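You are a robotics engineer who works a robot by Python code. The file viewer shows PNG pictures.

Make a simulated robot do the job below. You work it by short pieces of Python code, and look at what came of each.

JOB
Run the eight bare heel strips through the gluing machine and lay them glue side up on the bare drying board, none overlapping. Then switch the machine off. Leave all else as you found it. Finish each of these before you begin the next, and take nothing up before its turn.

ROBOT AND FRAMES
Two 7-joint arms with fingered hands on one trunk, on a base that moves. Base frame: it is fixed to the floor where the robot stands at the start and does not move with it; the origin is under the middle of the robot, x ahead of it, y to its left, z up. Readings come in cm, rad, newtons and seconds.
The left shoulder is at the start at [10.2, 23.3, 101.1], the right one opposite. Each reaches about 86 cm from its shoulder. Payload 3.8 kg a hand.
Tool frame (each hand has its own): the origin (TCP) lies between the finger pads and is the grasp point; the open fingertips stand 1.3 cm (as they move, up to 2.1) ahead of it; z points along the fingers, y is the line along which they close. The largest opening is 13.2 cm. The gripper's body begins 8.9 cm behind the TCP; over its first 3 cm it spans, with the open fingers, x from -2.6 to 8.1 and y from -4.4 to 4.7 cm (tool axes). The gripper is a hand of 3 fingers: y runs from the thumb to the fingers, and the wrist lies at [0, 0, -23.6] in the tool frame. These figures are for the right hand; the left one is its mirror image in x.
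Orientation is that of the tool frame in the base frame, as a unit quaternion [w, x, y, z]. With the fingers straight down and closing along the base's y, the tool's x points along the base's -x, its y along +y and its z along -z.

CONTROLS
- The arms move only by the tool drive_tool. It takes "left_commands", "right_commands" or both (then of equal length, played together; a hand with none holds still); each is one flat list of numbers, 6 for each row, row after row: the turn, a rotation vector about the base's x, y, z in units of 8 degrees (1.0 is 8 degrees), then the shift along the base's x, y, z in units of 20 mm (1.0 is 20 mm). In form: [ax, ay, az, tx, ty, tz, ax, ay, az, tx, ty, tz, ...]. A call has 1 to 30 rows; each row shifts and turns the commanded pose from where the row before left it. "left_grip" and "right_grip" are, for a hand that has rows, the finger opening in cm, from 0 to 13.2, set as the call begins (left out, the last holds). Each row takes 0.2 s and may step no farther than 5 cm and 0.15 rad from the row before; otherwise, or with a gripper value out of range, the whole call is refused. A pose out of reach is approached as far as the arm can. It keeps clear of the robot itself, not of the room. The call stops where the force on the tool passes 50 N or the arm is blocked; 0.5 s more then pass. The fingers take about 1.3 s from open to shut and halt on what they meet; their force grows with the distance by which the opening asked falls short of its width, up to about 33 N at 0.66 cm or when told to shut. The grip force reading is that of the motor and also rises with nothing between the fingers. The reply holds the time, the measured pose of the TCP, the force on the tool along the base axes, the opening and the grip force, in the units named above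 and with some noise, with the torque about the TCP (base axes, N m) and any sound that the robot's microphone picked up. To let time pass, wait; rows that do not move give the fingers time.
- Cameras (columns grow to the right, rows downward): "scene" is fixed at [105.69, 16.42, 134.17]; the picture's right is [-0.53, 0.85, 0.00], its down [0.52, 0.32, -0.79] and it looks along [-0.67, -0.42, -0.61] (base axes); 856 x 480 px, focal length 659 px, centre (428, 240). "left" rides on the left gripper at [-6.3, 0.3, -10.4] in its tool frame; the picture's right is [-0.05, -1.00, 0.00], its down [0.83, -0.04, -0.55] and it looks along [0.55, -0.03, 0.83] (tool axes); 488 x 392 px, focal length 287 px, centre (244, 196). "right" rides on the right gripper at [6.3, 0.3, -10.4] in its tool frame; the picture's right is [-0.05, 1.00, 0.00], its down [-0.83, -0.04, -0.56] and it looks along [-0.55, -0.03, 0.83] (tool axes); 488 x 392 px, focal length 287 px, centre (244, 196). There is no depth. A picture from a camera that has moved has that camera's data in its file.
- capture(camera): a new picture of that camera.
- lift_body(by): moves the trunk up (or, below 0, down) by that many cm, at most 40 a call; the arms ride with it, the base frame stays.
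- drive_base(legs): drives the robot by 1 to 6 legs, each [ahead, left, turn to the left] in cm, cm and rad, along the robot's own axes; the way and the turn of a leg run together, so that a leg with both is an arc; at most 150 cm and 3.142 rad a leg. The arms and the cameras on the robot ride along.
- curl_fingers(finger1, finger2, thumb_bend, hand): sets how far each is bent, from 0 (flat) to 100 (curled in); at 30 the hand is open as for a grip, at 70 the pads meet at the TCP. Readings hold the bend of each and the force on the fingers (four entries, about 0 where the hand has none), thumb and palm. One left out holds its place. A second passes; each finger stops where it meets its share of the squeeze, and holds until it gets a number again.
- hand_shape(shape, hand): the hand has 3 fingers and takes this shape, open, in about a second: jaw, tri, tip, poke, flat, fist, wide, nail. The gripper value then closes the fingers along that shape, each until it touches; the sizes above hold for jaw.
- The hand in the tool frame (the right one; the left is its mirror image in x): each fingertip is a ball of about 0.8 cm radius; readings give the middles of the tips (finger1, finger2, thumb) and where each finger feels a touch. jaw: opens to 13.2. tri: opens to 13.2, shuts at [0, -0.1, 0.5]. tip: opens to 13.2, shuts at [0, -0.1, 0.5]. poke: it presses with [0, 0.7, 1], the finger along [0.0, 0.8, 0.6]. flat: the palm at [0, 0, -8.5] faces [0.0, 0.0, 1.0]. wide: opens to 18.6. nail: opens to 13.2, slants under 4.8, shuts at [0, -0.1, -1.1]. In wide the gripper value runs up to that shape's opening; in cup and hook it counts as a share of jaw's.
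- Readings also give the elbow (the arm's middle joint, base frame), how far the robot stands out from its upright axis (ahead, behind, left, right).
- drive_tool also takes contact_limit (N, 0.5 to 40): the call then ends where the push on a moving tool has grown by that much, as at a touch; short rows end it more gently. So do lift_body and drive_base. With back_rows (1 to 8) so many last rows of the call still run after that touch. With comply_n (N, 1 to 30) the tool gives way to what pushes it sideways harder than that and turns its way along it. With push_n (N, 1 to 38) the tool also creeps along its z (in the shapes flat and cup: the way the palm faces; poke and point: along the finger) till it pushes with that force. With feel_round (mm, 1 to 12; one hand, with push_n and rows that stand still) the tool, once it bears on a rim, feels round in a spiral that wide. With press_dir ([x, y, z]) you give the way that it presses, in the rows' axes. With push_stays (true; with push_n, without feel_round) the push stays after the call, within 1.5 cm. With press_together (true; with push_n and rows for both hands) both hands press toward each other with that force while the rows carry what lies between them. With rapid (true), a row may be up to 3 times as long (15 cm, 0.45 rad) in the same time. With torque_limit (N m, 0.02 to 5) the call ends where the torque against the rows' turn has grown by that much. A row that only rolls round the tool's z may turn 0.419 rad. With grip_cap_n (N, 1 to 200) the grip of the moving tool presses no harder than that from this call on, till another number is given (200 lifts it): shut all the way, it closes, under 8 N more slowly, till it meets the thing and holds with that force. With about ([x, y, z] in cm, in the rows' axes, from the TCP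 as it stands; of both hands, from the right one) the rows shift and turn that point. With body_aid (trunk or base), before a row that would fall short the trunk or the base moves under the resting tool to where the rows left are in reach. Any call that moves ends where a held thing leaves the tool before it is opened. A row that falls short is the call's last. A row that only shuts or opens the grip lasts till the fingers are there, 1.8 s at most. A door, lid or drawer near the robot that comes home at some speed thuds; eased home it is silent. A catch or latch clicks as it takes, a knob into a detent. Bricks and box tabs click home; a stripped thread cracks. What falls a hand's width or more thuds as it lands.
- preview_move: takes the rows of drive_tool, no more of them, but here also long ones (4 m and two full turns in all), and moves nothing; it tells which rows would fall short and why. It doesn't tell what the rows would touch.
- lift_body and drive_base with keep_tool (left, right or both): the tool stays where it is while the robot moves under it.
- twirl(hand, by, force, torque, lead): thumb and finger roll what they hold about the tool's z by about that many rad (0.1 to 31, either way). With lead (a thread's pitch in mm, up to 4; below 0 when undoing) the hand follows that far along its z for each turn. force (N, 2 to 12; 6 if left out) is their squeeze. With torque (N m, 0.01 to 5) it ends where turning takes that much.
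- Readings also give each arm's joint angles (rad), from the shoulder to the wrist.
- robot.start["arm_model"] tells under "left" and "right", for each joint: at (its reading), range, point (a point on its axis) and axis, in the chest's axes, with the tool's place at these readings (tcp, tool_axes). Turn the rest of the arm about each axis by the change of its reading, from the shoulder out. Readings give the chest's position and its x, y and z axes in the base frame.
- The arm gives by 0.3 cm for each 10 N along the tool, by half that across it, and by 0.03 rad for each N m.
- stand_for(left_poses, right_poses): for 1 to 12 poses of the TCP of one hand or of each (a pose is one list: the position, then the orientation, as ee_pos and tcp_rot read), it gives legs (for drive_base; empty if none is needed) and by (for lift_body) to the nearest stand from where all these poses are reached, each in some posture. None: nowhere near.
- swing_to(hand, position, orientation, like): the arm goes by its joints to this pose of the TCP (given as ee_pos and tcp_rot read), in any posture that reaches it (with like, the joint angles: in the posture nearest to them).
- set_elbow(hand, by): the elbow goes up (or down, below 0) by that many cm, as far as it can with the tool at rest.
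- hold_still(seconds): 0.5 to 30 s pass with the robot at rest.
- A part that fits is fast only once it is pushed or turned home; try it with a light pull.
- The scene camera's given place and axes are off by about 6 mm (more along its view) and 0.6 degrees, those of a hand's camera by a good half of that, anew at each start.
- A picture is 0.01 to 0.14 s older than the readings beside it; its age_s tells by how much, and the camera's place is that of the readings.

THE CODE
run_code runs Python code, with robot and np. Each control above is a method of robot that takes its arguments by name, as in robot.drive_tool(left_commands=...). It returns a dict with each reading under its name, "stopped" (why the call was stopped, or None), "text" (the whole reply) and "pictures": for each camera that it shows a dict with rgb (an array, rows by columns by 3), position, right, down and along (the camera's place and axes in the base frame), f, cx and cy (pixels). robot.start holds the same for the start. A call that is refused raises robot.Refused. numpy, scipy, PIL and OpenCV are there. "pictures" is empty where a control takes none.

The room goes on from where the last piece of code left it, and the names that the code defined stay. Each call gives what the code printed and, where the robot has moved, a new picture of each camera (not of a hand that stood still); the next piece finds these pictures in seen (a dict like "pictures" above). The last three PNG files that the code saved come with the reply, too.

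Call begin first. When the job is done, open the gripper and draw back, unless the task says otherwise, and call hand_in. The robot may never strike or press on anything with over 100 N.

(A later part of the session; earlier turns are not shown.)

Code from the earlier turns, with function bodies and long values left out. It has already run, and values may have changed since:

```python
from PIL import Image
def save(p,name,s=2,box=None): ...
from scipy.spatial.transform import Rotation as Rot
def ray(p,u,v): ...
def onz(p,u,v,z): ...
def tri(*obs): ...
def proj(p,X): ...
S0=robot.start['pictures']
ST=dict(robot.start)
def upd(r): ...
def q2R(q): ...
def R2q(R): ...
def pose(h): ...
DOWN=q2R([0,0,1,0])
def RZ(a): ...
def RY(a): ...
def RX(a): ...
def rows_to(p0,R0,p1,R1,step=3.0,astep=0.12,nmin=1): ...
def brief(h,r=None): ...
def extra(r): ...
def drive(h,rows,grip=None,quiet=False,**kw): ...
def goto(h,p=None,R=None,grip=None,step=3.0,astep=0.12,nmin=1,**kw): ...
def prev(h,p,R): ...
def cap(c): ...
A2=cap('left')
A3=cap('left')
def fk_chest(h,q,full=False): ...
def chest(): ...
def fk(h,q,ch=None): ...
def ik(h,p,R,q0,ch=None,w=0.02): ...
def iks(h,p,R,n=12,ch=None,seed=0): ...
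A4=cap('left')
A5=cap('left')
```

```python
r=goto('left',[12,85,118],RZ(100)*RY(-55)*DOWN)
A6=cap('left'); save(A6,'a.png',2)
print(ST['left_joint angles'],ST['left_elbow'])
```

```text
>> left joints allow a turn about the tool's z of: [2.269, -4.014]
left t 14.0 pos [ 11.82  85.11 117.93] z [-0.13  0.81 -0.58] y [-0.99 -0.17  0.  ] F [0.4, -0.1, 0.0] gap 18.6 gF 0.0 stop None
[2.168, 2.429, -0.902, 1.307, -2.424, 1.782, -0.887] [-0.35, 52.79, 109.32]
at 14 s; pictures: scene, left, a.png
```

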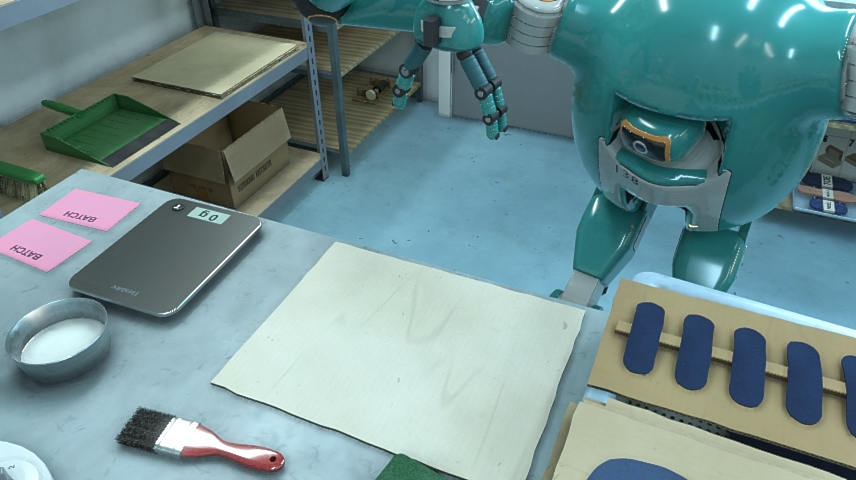

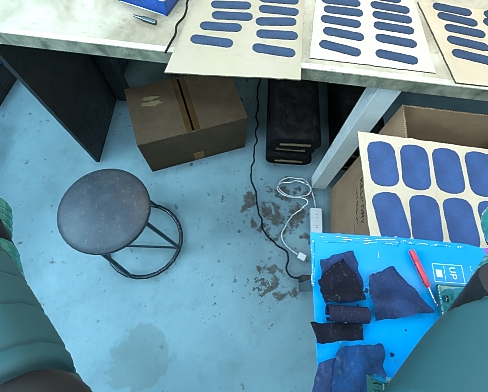

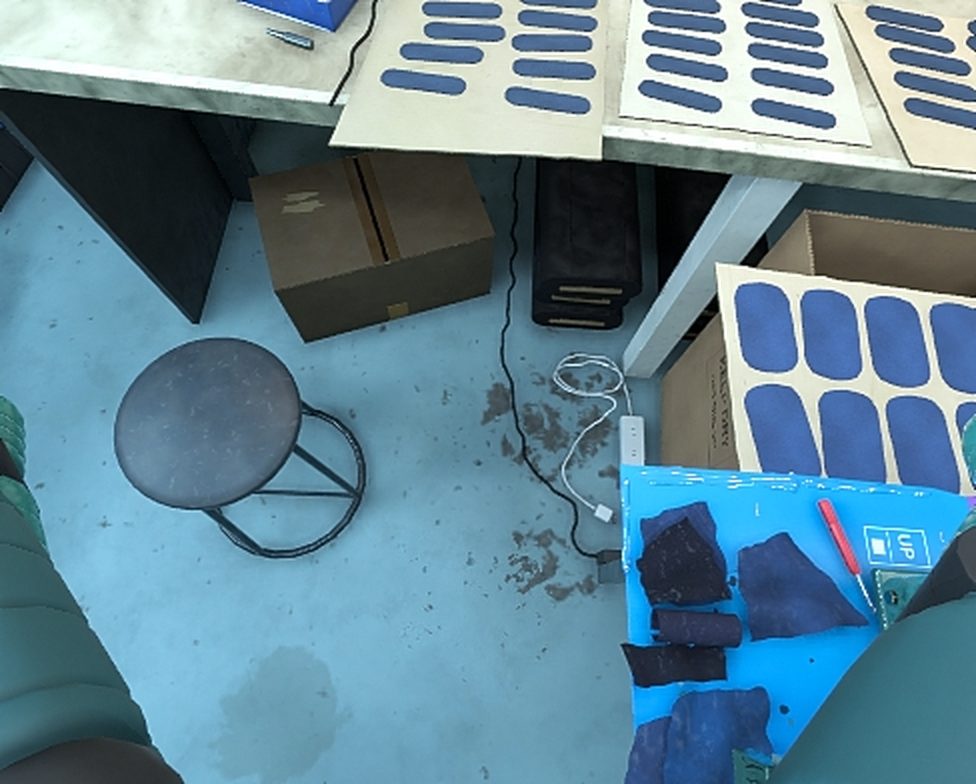

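```python
print('ring',onz(A6,140,240,1),onz(A6,183,240,1),onz(A6,140,278,1),'seat',onz(A6,104,211,45),onz(A6,104,254,45))
print('leg',onz(A6,303,285,0))
TH=np.radians(7.7);O=np.array([32.54,68.92,0]);U=np.array([np.cos(TH),np.sin(TH),0]);V=np.array([-np.sin(TH),np.cos(TH),0])
def W(u,v,z): return O+U*u+V*v+np.array([0,0,z])
def M(p):
    d=np.array(p,float)-O; return np.array([d@U,d@V,d[2]])
RM=RZ(np.degrees(TH))
print(M([-0.37,0.04,0]))
r=goto('left',[34,50,120],RZ(30)*RY(-50)*DOWN)
r=goto('left',[40,28,118],RZ(0)*RY(-45)*DOWN)
print(ST['left_joint angles'],ST['left_elbow'])
prev('right',[42,-24,112],RY(-15)*DOWN)
```

```text
ring [-33.33  99.58   1.  ] [-14.76 103.44   1.  ] [-28.09  83.99   1.  ] seat [-30.93  99.22  45.  ] [-26.25  87.04  45.  ]
leg [40.9  95.07  0.  ]
[-41.84 -63.85   0.  ]
   >> left joints allow a turn about the tool's z of: [2.094, -3.84]
left t 17.2 pos [ 33.71  49.75 120.03] z [ 0.67  0.38 -0.64] y [-0.5   0.87 -0.  ] F [0.1, -0.1, 0.7] gap 18.6 gF 0.1 stop None
   >> left joints allow a turn about the tool's z of: [2.269, -3.84]
left t 19.4 pos [ 40.13  28.22 118.16] z [ 0.71  0.   -0.71] y [-0.  1.  0.] F [0.7, -1.0, 0.5] gap 18.6 gF 0.0 stop None
[1.189, 2.353, 0.342, 1.997, -1.028, 1.47, -0.745] [6.71, 48.52, 120.3]
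every row is in reach
right fingertips at the last pose, as now bent (base frame): [[40.9, -16.6, 111.1], [43.3, -16.6, 111.7], [42.1, -31.5, 111.6]]
at 19 s; pictures: scene, left
```

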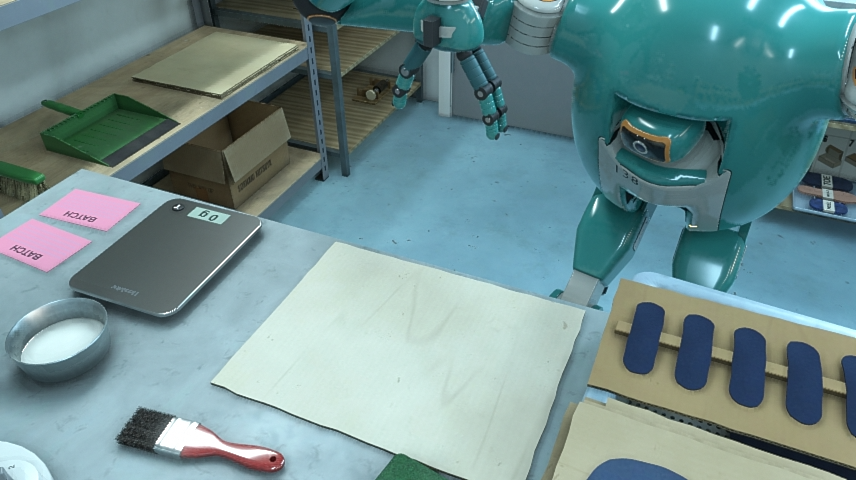

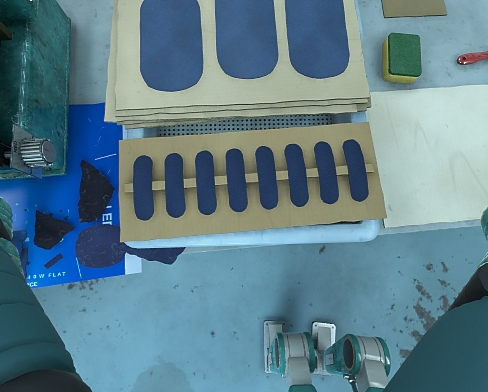

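```python
A7=seen['left']
r=goto('right',[42,-24,114],RY(-15)*DOWN)
def base(): 
    b=ST['robot x, y, heading']; return np.array([b[0],b[1],0.]),b[2]
def base_to(u,v,head=None,**kw):
    p,h=base(); head=TH if head is None else head
    d=W(u,v,0)-p
    legs=[]
    if abs(head-h)>0.01:
        legs.append([0,0,float(head-h)]);h=head
    a=d[0]*np.cos(h)+d[1]*np.sin(h); l=-d[0]*np.sin(h)+d[1]*np.cos(h)
    legs.append([float(a),float(l),0])
    r=upd(robot.drive_base(legs=legs,**kw)); extra(r)
    print('base',M(base()[0]),base()[1],'stop',r['stopped'],'t',ST['clock'])
    return r
r=base_to(-44,-14)
print(r['text'])
```

```text
>> right joints allow a turn about the tool's z of: [3.491, -2.443]
right t 21.4 pos [ 42.11 -24.09 113.87] z [ 0.26 -0.   -0.97] y [-0.  1. -0.] F [0.3, 0.0, -0.1] gap 13.2 gF 0.0 stop None
base [-44.28 -15.24   0.  ] 0.144 stop None t 26.9
clock: 26.9
left_ee_pos: [26.6, 82.01, 118.06]
left_tcp_rot: [0.383, -0.068, 0.921, 0.029]
left_ft_force: [-0.1, 0.2, 0.0]
left_moment: [-0.03, 0.0, 0.01]
left_finger_gap: 18.6
left_grip_force: 0.0
left_shape: wide
left_bend: [2.0, 2.0, 0.0]
left_finger forces: [0.0, 0.0, 0.0, 0.0, 0.0, 0.0]
left_fingertips: [[-1.23, 10.17, -1.23], [1.18, 10.27, -1.22], [-0.01, -10.22, -1.63]]
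left_joint angles: [1.19, 2.351, 0.342, 1.997, -1.03, 1.47, -0.745]
left_elbow: [-9.34, 97.01, 120.37]
right_ee_pos: [35.91, 30.49, 113.99]
right_tcp_rot: [0.131, -0.072, 0.989, 0.009]
right_ft_force: [-1.3, 0.4, -0.1]
right_moment: [-0.03, 0.02, 0.02]
right_finger_gap: 13.2
right_grip_force: 0.1
right_shape: jaw
right_bend: [30.0, 30.0, 30.0]
right_finger forces: [0.0, 0.0, 0.0, 0.0, 0.1, 0.0]
right_fingertips: [[1.23, 7.38, 0.51], [-1.2, 7.43, 0.5], [0.02, -7.49, 0.46]]
right_joint angles: [2.852, 1.459, -1.306, 1.791, 2.089, -2.014, -0.504]
right_elbow: [22.45, 6.84, 119.12]
trunk travel left (down, up): [-30.0, 18.2]
robot x, y, heading: [-9.3, 47.88, 0.144]
stands out: [44.3, 28.9, 56.1, 52.8]
chest position: [-3.7, 49.03, 100.11]
chest axes: [[0.8342, 0.1214, -0.538], [-0.1439, 0.9896, 0.0001], [0.5324, 0.0773, 0.8429]]
at 27 s; pictures: scene, right, left
```

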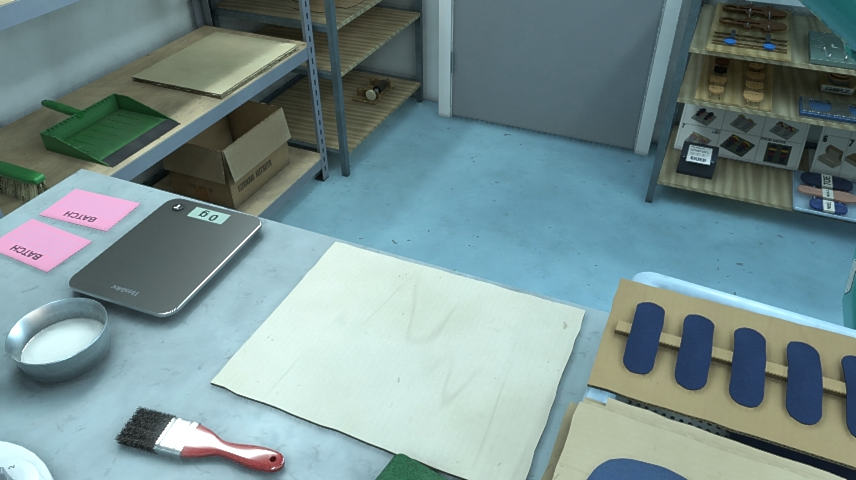

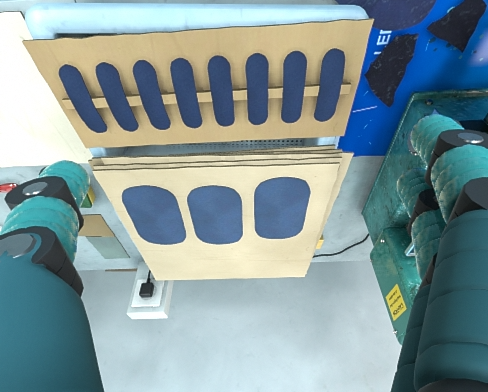

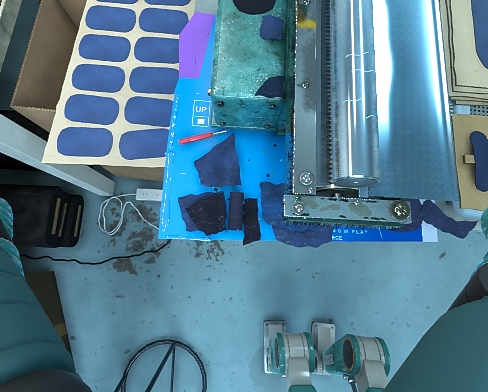

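```python
A8=seen['left']; B1=seen['right']; save(A8,'a.png',4,(200,0,488,260))
CAM={}
for h in ('left','right'):
    p=S0[h];R0=q2R(robot.start[h+'_tcp_rot']);p0=np.array(robot.start[h+'_ee_pos'])
    Cm=np.array([p['right'],p['down'],p['along']]).T
    CAM[h]=(R0.inv().apply(p['position']-p0),R0.inv()*Rot.from_matrix(Cm))
def look(h,c,t,flip=False,up=(0,0,1)):
    a=np.array(t,float)-c;a/=np.linalg.norm(a);rt=np.cross(a,up);rt/=np.linalg.norm(rt)
    if flip: rt=-rt
    dn=np.cross(a,rt);Rc=Rot.from_matrix(np.array([rt,dn,a]).T)
    R=Rc*CAM[h][1].inv();return np.array(c)-R.apply(CAM[h][0]),R
p,R=look('left',W(8,36,113),W(20,3,96));print(M(p),R.apply([0,0,1]));prev('left',p,R)
p,R=look('left',W(0,30,110),W(18,3,96));print(M(p),R.apply([0,0,1]));prev('left',p,R)
```

```text
[ 11.64  25.51 108.05] [ 0.46 -0.88  0.14]
every row is in reach
left fingertips at the last pose, as now bent (base frame): [[49.0, 101.7, 109.6], [49.2, 101.5, 107.2], [30.9, 92.4, 107.4]]
[  6.13  20.5  105.54] [ 0.65 -0.74  0.18]
every row is in reach
left fingertips at the last pose, as now bent (base frame): [[42.5, 97.8, 107.1], [42.9, 97.6, 104.7], [27.3, 84.4, 104.8]]
at 27 s; pictures: scene, a.png
```

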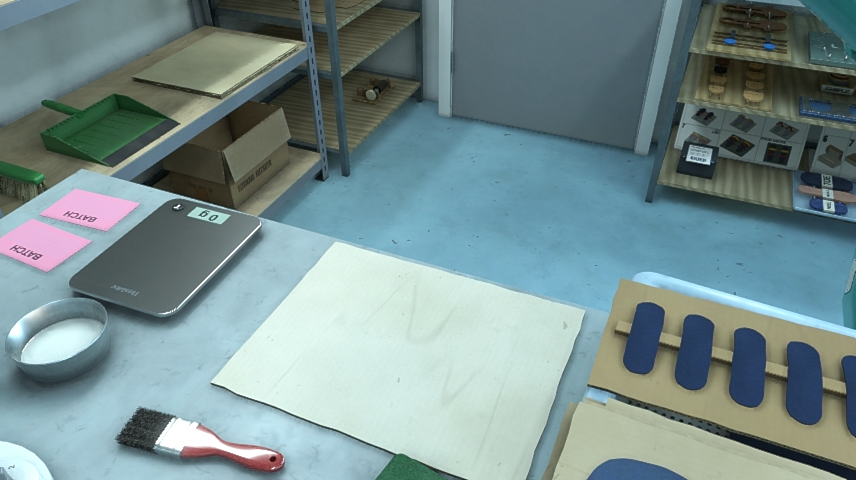

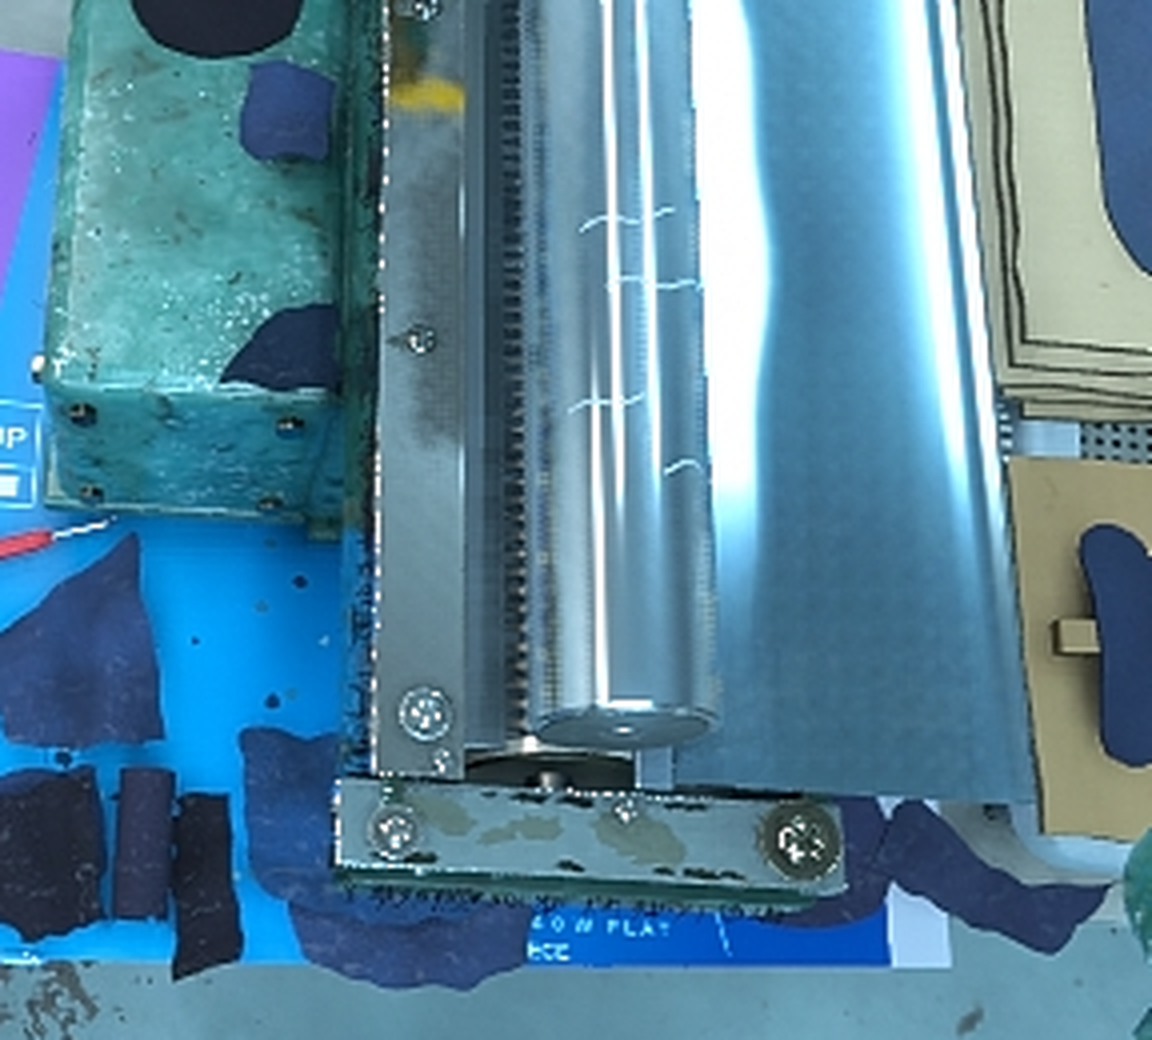

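```python
p,R=look('left',W(0,30,116),W(18,3,98))
r=goto('left',p,R)
A9=cap('left'); save(A9,'a.png',2.5)
p,R=look('left',W(2,30,104),W(18,3,95));print(M(p),R.apply([0,0,1]));prev('left',p,R)
```

```text
>> left joints allow a turn about the tool's z of: [1.047, -6.109]
left t 29.7 pos [ 35.41  90.37 110.62] z [ 0.65 -0.75  0.08] y [0.75 0.66 0.05] F [0.7, 0.8, -0.3] gap 18.6 gF 0.1 stop None
[  7.86  19.77 101.02] [ 0.59 -0.75  0.3 ]
every row is in reach
left fingertips at the last pose, as now bent (base frame): [[44.7, 97.3, 102.1], [45.2, 96.8, 99.9], [29.0, 84.4, 100.0]]
at 30 s; pictures: scene, left, a.png
```

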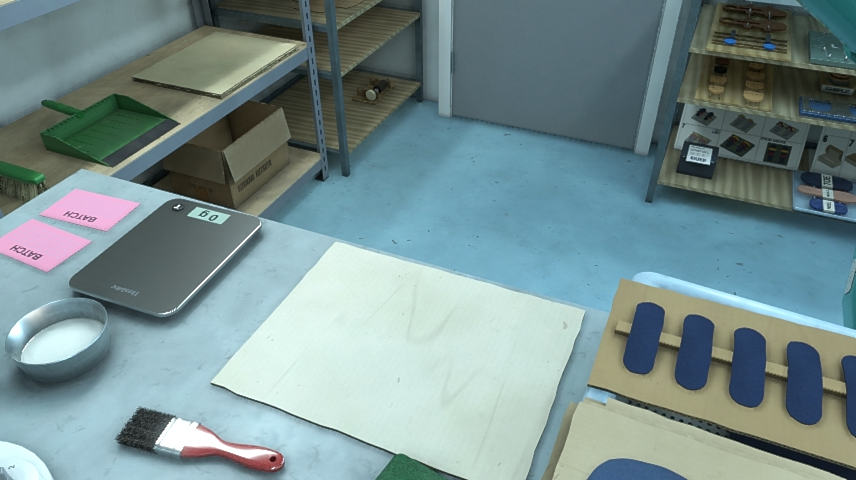

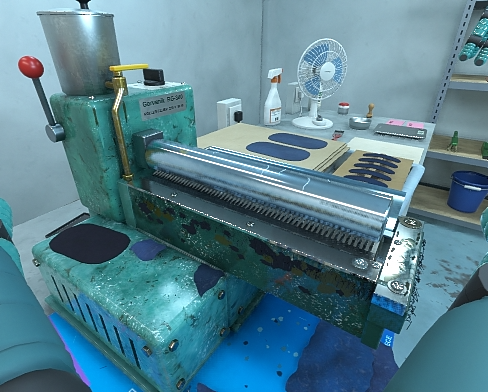

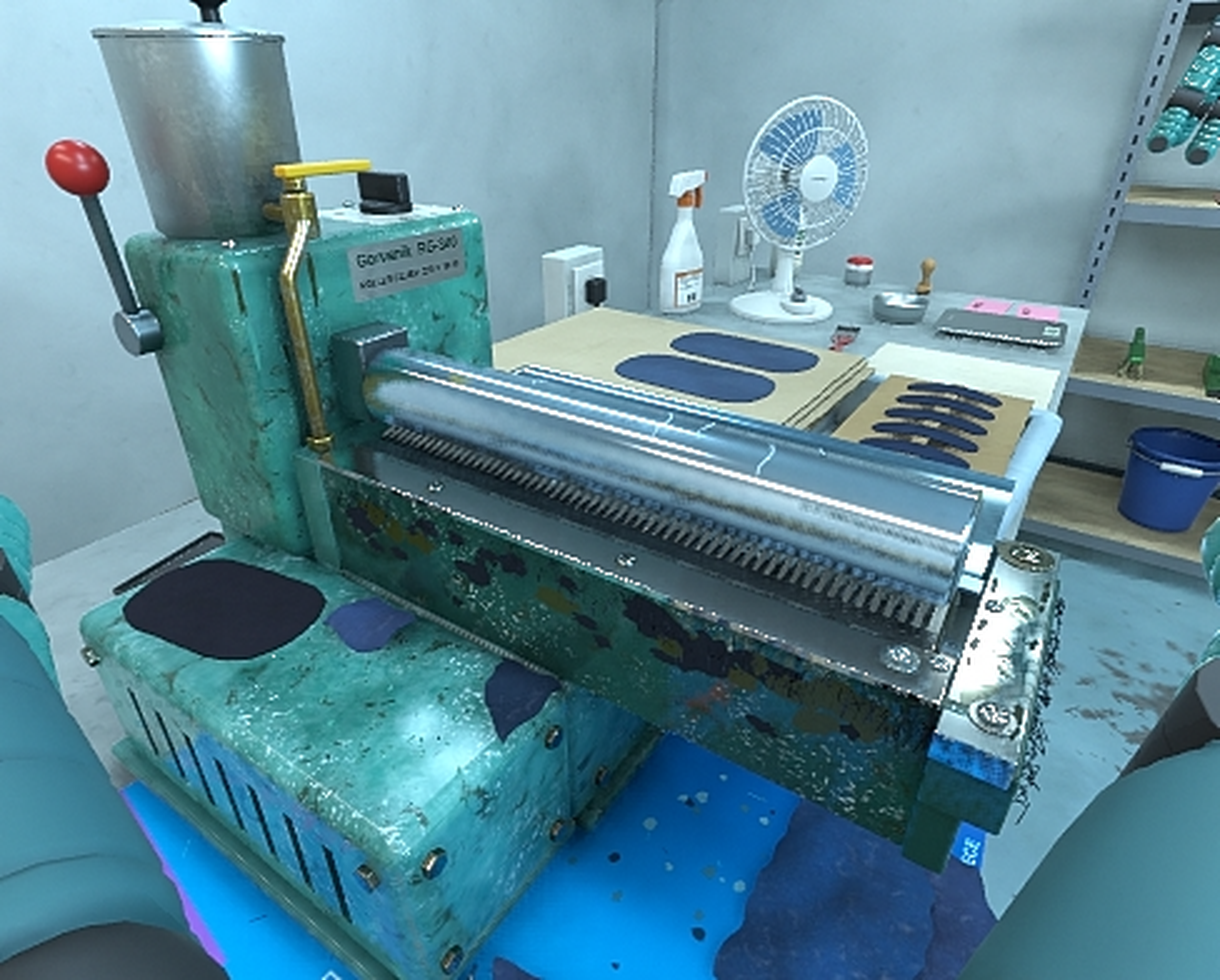

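```python
p,R=look('left',W(2,26,104),W(15,3,95))
r=goto('left',p,R)
A10=cap('left'); save(A10,'a.png',2.5)
p,R=look('left',W(-12,14,110),W(8,0,96));print(M(p),R.apply([0,0,1]));prev('left',p,R)
print(ST['left_joint angles'],ST['left_elbow'])
```

```text
>> left joints allow a turn about the tool's z of: [0.698, -6.283]
left t 30.8 pos [ 37.86  85.54 100.43] z [ 0.59 -0.77  0.26] y [0.78 0.62 0.05] F [0.9, 0.6, 0.0] gap 18.6 gF 0.1 stop None
[ -3.31   7.71 104.29] [ 0.89 -0.46  0.07]
left hand would fall short: row 3, 4 (row 3: joint 4 at its end (1 is at the shoulder); short by 0.7 cm and 0.035 rad; the last pose is in reach with the trunk moved by -15.0 cm; with body_aid the robot looks for a place from which the rows are in reach)
left fingertips at the last pose, as now bent (base frame): [[31.9, 85.9, 105.8], [32.1, 85.9, 103.4], [22.3, 67.9, 103.6]]
[1.009, 0.438, 0.913, 1.888, -1.318, 1.552, -2.278] [11.27, 86.75, 73.62]
at 31 s; pictures: scene, left, a.png
```

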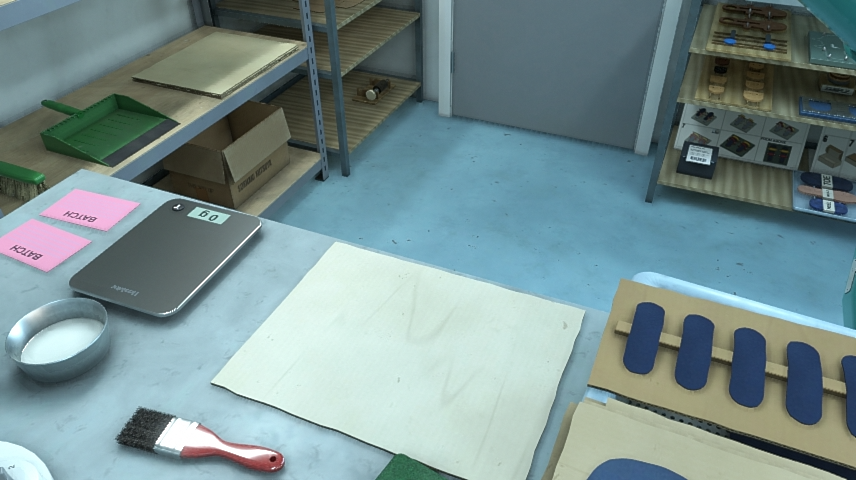

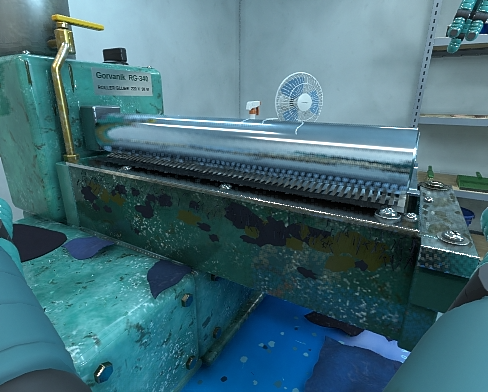

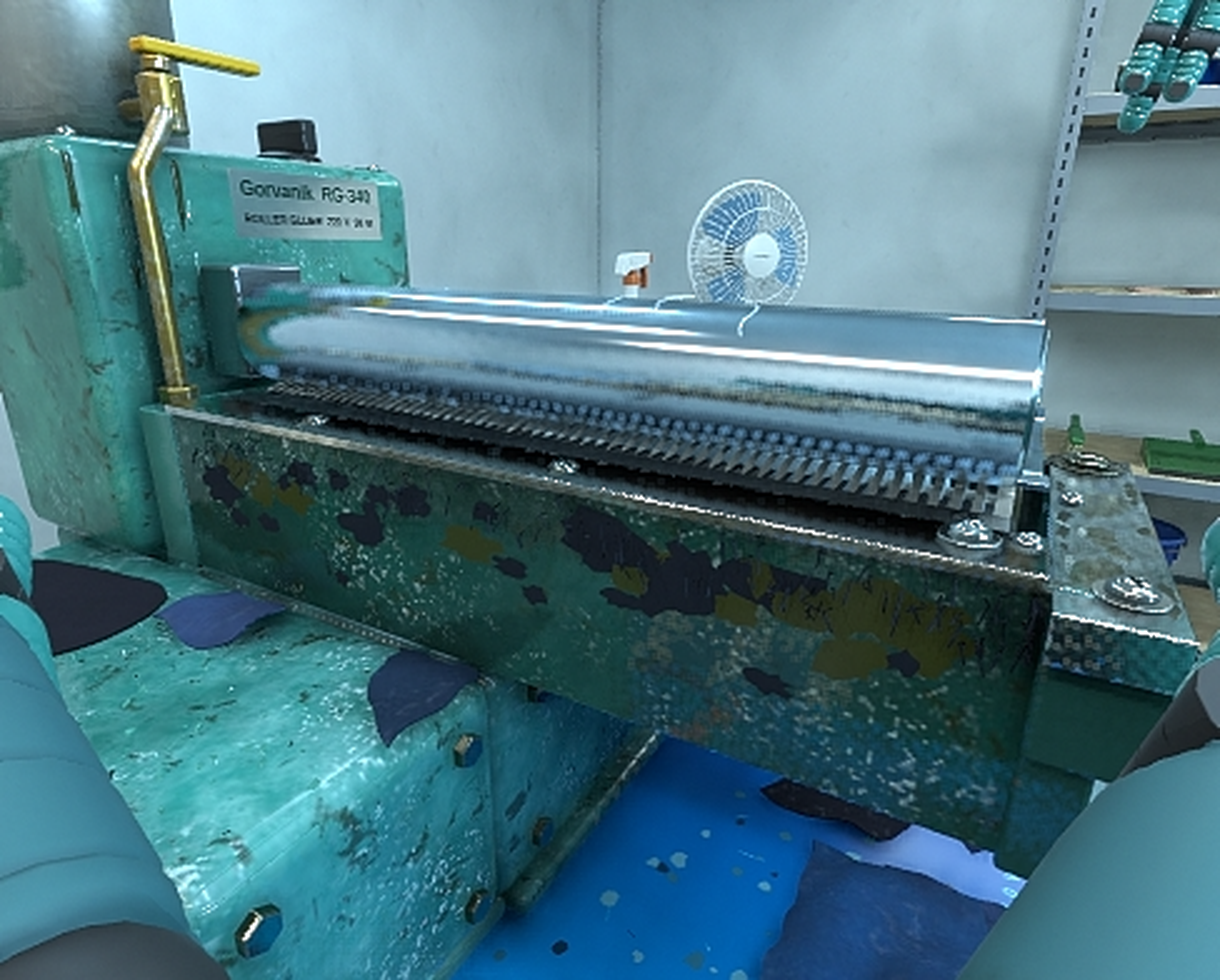

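```python
r=upd(robot.lift_body(by=16)); extra(r)
print(r['text'])
```

```text
clock: 33.3
left_ee_pos: [38.19, 85.81, 116.05]
left_tcp_rot: [0.717, 0.282, 0.543, -0.335]
left_ft_force: [-0.3, -0.9, 1.0]
left_moment: [0.06, 0.07, 0.01]
left_finger_gap: 18.6
left_grip_force: 0.1
left_shape: wide
left_bend: [2.0, 2.0, 0.0]
left_finger forces: [0.0, 0.0, 0.0, 0.0, 0.0, 0.0]
left_fingertips: [[-1.23, 10.17, -1.23], [1.18, 10.27, -1.22], [-0.01, -10.22, -1.63]]
left_joint angles: [0.628, 0.565, 0.572, 1.67, -1.155, 1.295, -2.499]
left_elbow: [3.47, 90.99, 92.49]
right_ee_pos: [35.97, 30.61, 129.7]
right_tcp_rot: [0.131, -0.072, 0.989, 0.009]
right_ft_force: [-0.4, 0.0, 0.0]
right_moment: [-0.04, 0.02, 0.0]
right_finger_gap: 13.2
right_grip_force: 0.0
right_shape: jaw
right_bend: [30.0, 30.0, 30.0]
right_finger forces: [0.0, 0.0, 0.1, 0.0, 0.0, 0.1]
right_fingertips: [[1.23, 7.38, 0.51], [-1.2, 7.43, 0.5], [0.02, -7.49, 0.46]]
right_joint angles: [2.231, 1.314, -1.066, 1.658, 1.951, -2.007, -0.602]
right_elbow: [19.73, 7.73, 135.25]
trunk travel left (down, up): [-46.0, 2.2]
robot x, y, heading: [-9.3, 47.89, 0.144]
stands out: [61.8, 28.0, 55.7, 51.5]
chest position: [-8.93, 48.27, 116.49]
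chest axes: [[0.9642, 0.1403, -0.2249], [-0.1439, 0.9896, 0.0], [0.2226, 0.0323, 0.9744]]
at 33 s; pictures: scene, right, left
```

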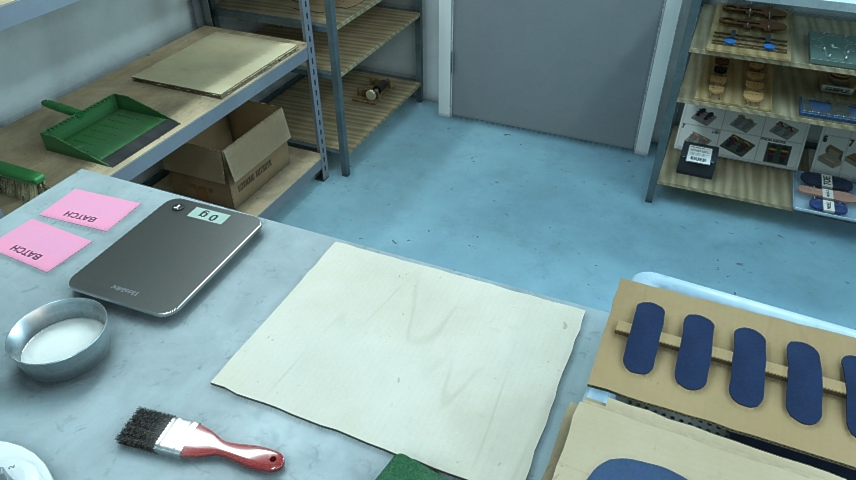

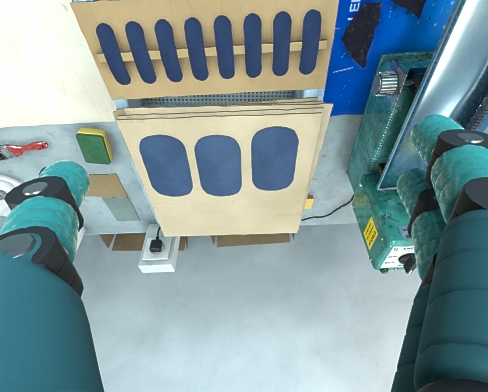

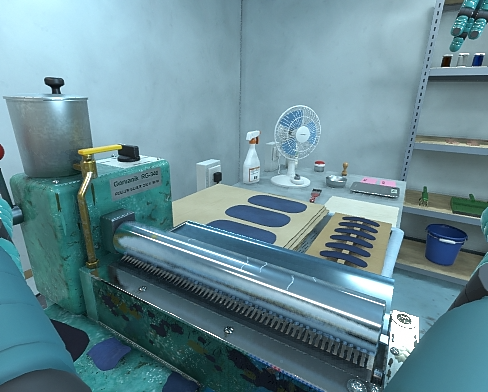

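```python
A11=seen['left']
p,R=look('left',W(-14,3,114),W(8,0,97));print(M(p),R.apply([0,0,1]));prev('left',p,R)
p,R=look('left',W(-13,6,108),W(10,0,97));print(M(p),R.apply([0,0,1]));prev('left',p,R)
p,R=look('left',W(-8,1,116),W(8,0,97));print(M(p),R.apply([0,0,1]));prev('left',p,R)
```

```text
[ -4.23   1.5  106.92] [ 1.   -0.   -0.06]
left hand would fall short: row 5, 6, 7 (row 5: joint 4 at its end (1 is at the shoulder); short by 2.8 cm and 0.14 rad; the last pose is in reach with the trunk moved by -30.0 cm; with body_aid the robot looks for a place from which the rows are in reach)
left fingertips at the last pose, as now bent (base frame): [[26.9, 79.9, 109.1], [26.8, 80.0, 106.7], [26.4, 59.6, 106.8]]
[ -2.22   3.01 103.24] [ 0.98 -0.12  0.15]
left hand would fall short: row 6 (row 6: joint 4 at its end (1 is at the shoulder); short by 3.2 cm and 0.122 rad; the last pose is in reach with the trunk moved by -40.0 cm; with body_aid the robot looks for a place from which the rows are in reach)
left fingertips at the last pose, as now bent (base frame): [[29.6, 81.7, 105.1], [30.0, 81.8, 102.7], [27.1, 61.6, 102.8]]
[  0.1    0.32 106.96] [ 0.96  0.07 -0.28]
left hand would fall short: row 5, 6, 7, 8 (row 5: joint 4 at its end (1 is at the shoulder); short by 0.4 cm and 0.035 rad; the last pose is in reach with the trunk moved by -25.0 cm; with body_aid the robot looks for a place from which the rows are in reach)
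left fingertips at the last pose, as now bent (base frame): [[31.0, 79.2, 109.2], [30.4, 79.3, 106.9], [31.5, 58.9, 107.1]]
at 33 s; pictures: scene
```

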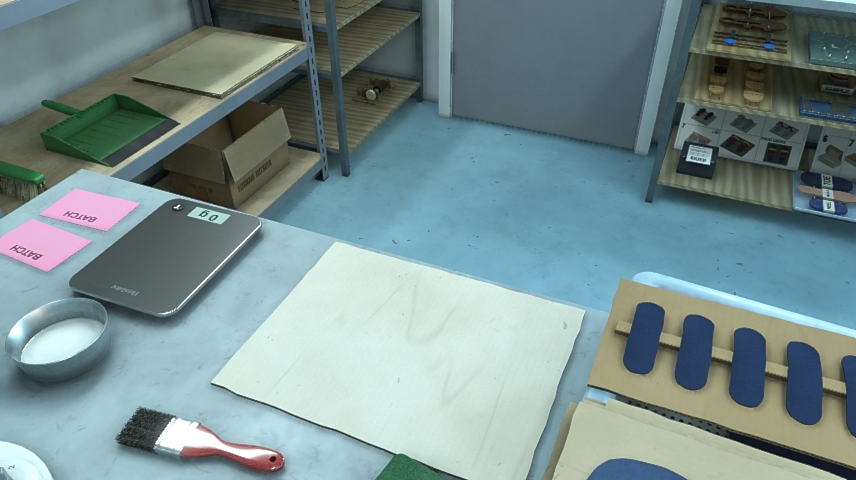

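```python
for c,t in [((-20,-2,110),(8,0,97)),((-20,-8,108),(8,-2,96)),((-5,-28,110),(15,-5,95))]:
    p,R=look('right',W(*c),W(*t),flip=True);print(M(p),R.apply([0,0,1]));prev('right',p,R)
    for o in iks('right',p,R,6)[:3]: print(round(o[0],2),o[1],M(o[2]))
```

```text
[ -9.17  -1.38 104.54] [ 0.51  0.11 -0.85]
every row is in reach
right fingertips at the last pose, as now bent (base frame): [[21.0, 73.2, 103.4], [22.9, 73.8, 104.7], [25.6, 59.1, 104.5]]
0.15 [ 1.96  0.22 -1.16  1.91  1.22 -1.86  0.34] [ -8.49 -29.16 122.58]
0.02 [ 1.85  0.17 -1.07  1.91  1.12 -1.99  0.28] [ -8.39 -28.52 118.76]
[ -9.17  -5.83 102.94] [ 0.52  0.19 -0.83]
every row is in reach
right fingertips at the last pose, as now bent (base frame): [[20.7, 68.4, 101.8], [22.5, 69.2, 103.2], [27.2, 55.0, 103.0]]
0.33 [ 2.    0.42 -1.29  2.15  1.22 -1.68  0.33] [ -7.85 -34.84 125.39]
0.02 [ 1.72  0.3  -1.06  2.15  1.04 -1.99  0.18] [ -7.24 -33.74 115.83]
[  2.14 -20.01 104.28] [ 0.27  0.42 -0.87]
every row is in reach
right fingertips at the last pose, as now bent (base frame): [[30.5, 52.4, 103.2], [31.6, 54.2, 104.4], [43.8, 45.6, 104.3]]
0.41 [ 1.42  0.96 -0.77  2.11 -1.77  1.46  2.07] [-12.32 -56.3  114.66]
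0.4 [ 1.53  1.04 -0.92  2.11  1.42 -1.34 -1.05] [-12.81 -57.21 118.11]
0.4 [ 1.65  1.1  -1.09  2.11  1.47 -1.22 -1.04] [-13.4  -57.65 121.51]
at 33 s; pictures: scene
```

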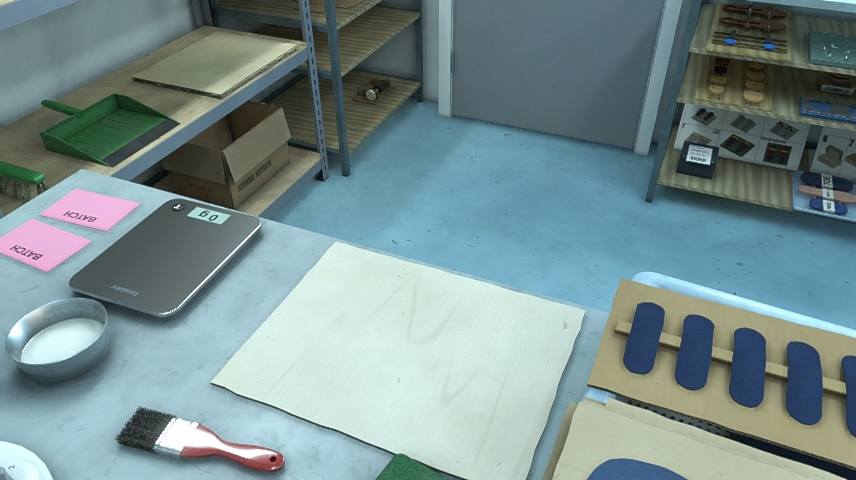

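```python
def savef(p,name,s=2,box=None):
    im=Image.fromarray(np.asarray(p['rgb']).astype(np.uint8))
    if box: im=im.crop(box)
    im=im.rotate(180).resize((int(im.width*s),int(im.height*s)),Image.LANCZOS); im.save(name)
r=goto('left',W(5,30,116))
r=upd(robot.hand_shape(shape='wide',hand='right'))
p,R=look('right',W(-5,-30,110),W(15,-5,95),flip=True)
r=goto('right',p,R)
B2=cap('right'); savef(B2,'a.png',2.5)
p,R=look('right',W(-20,-3,109),W(8,0,97),flip=True)
r=goto('right',p+[0,0,4],R);r=goto('right',p,R)
B3=cap('right'); savef(B3,'b.png',2.5)
```

```text
>> left joints allow a turn about the tool's z of: [0.349, -6.283]
left t 34.8 pos [ 33.23  99.14 116.36] z [ 0.59 -0.77  0.25] y [0.79 0.62 0.05] F [0.2, 0.8, -0.2] gap 18.6 gF 0.0 stop None
   >> right joints allow a turn about the tool's z of: [4.014, -1.745]
right t 38.3 pos [ 37.44  47.82 104.45] z [ 0.27  0.44 -0.86] y [-0.88  0.48 -0.03] F [-0.2, 0.2, 0.2] gap 18.58 gF 0.0 stop None
   >> right joints allow a turn about the tool's z of: [2.618, -3.316]
right t 40.5 pos [ 23.57  65.72 107.82] z [ 0.53  0.13 -0.84] y [-0.28  0.96 -0.02] F [0.3, -0.3, -0.9] gap 18.58 gF 0.0 stop None
   >> right joints allow a turn about the tool's z of: [2.618, -3.316]
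right t 41.4 pos [ 23.85  65.8  103.91] z [ 0.53  0.13 -0.84] y [-0.28  0.96 -0.02] F [0.7, 0.0, 0.4] gap 18.58 gF 0.0 stop None
at 41 s; pictures: scene, right, left, a.png, b.png
```

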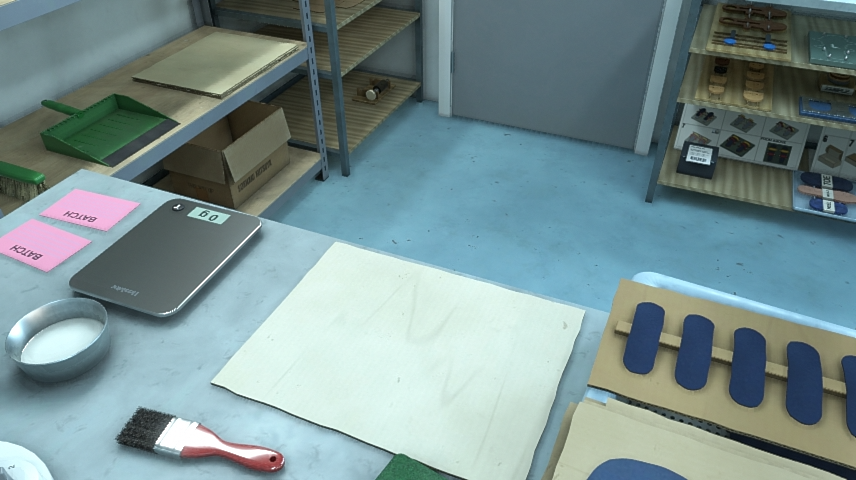

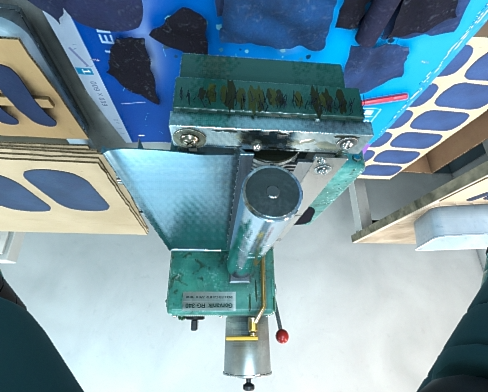

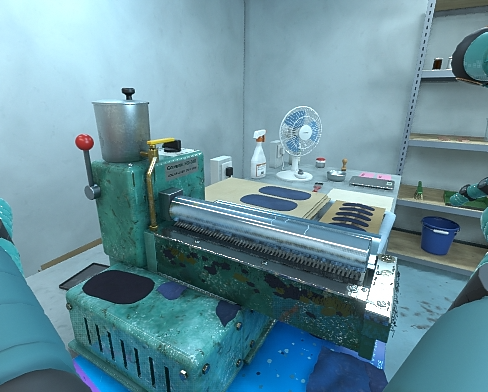

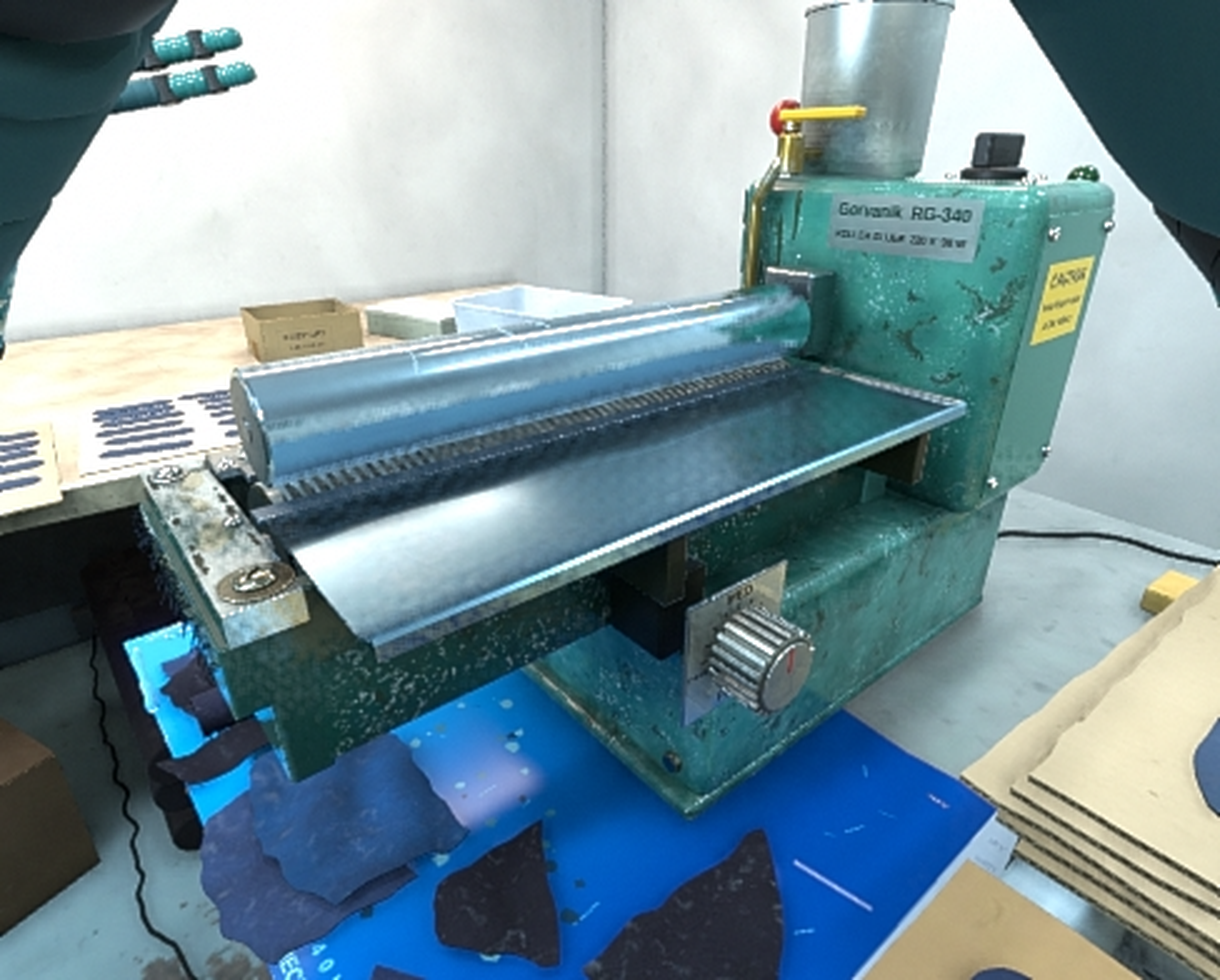

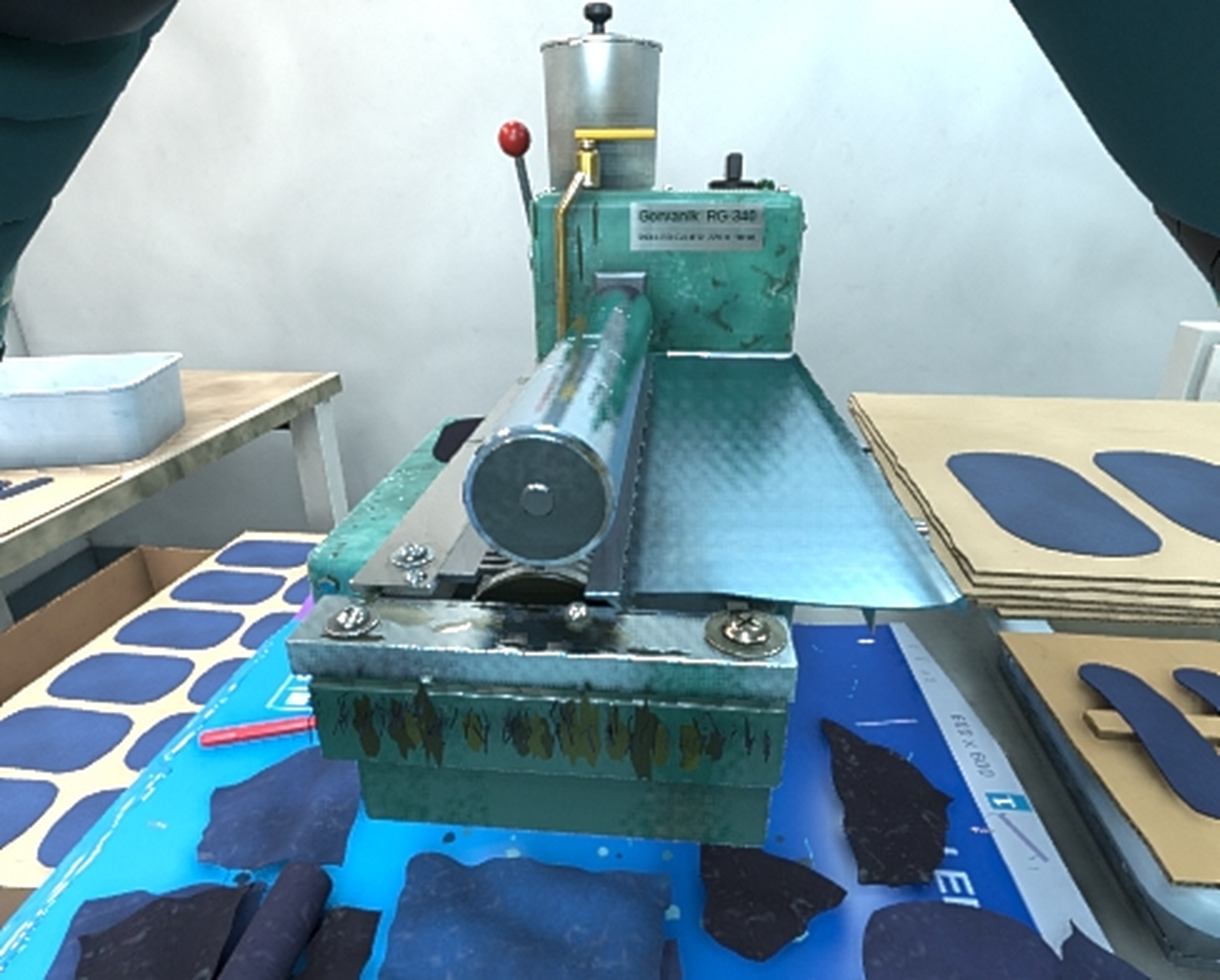

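```python
def fl(x,y,s=2.5): return (488-x/s,392-y/s)
def T(name,*obs):
    x,e=tri(*obs); print(name,M(x),e); return x
c=T('top roller end',(B3,*fl(538,497)),(A8,355.5,182.2),(B2,*fl(250,440)))
print('radius',np.linalg.norm(c-B3['position'])*73/2.5/287.3)
T('screw1',(A4,66,221),(A5,146,294),(A8,298.5,207.7),(B3,*fl(351,620)),(B2,*fl(167,474)),(A9,994/2.5,716/2.5),(A10,1134/2.5,590/2.5))
T('screw2',(A4,92,203),(A5,176,282),(A8,306.2,178.3),(B3,*fl(412,554)),(A9,901/2.5,658/2.5),(A10,970/2.5,533/2.5))
T('screw3',(A4,164,138),(A5,261,226),(A8,305,85),(A9,626/2.5,560/2.5),(A10,565/2.5,466/2.5))
T('screw4',(A4,224,85),(A5,335,181),(A8,306,1.5),(A9,436/2.5,486/2.5),(A10,318/2.5,421/2.5))
T('bigscrew',(A4,138,285),(A8,400,210),(B3,*fl(745,628)),(B2,*fl(256,580)))
T('small',(A4,112,252),(A5,183,343),(A8,356.3,202.5),(B3,*fl(576,611)),(B2,*fl(236,519)))
T('plate near-left corner',(A8,293.3,194),(B3,*fl(352,585)),(A10,1049/2.5,577/2.5),(A9,946/2.5,704/2.5))
T('feed near outer corner',(A8,459,200.5),(B3,*fl(962,598)),(B2,*fl(372,643)),(A4,187,315))
T('feed near inner corner',(A8,368,197),(B3,*fl(622,594)),(B2,*fl(290,543)))
T('feed far outer',(A4,355,115),(A5,478,253),(A3,230,173),(B2,*fl(965,405)),(B3,*fl(793,355)))
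T('knob face',(A2,39,245),(A3,155,296),(B2,*fl(787,677)))
T('switch top',(A2,52,32),(A3,241,60),(B2,*fl(998,135)),(B3,*fl(735,155)),(A9,383/2.5,174/2.5),(A10,287/2.5,122/2.5))
savef(B3,'a.png',8,(200,120,340,230))
savef(B2,'b.png',8,(140,90,240,180))
```

```text
top roller end [ 1.16  1.37 99.52] [0.26, 0.38, 0.43]
radius 2.4006542149605714
screw1 [-1.37  7.04 96.43] [0.4, 0.26, 0.37, 0.29, 0.51, 0.12, 0.09]
screw2 [ 2.26  6.24 96.86] [0.31, 0.21, 0.31, 0.33, 0.26, 0.07]
screw3 [14.72  6.28 96.79] [0.23, 0.09, 0.11, 0.26, 0.07]
screw4 [27.3   6.11 96.85] [0.13, 0.19, 0.04, 0.22, 0.08]
bigscrew [-0.91 -5.15 96.53] [0.31, 0.27, 0.09, 0.26]
small [-0.23  0.07 96.46] [0.19, 0.19, 0.27, 0.2, 0.3]
plate near-left corner [ 0.25  7.66 96.64] [0.28, 0.3, 0.21, 0.19]
feed near outer corner [  0.48 -11.85  97.17] [0.35, 0.14, 0.22, 0.44]
feed near inner corner [ 0.85 -1.61 96.01] [0.3, 0.49, 0.37]
feed far outer [ 36.   -11.7   96.74] [0.11, 0.21, 0.31, 0.22, 0.39]
knob face [ 15.69 -15.83  90.46] [0.09, 0.02, 0.08]
switch top [ 43.82  -7.04 111.03] [0.67, 0.2, 0.53, 0.62, 0.41, 0.2]
at 41 s; pictures: a.png, b.png
```

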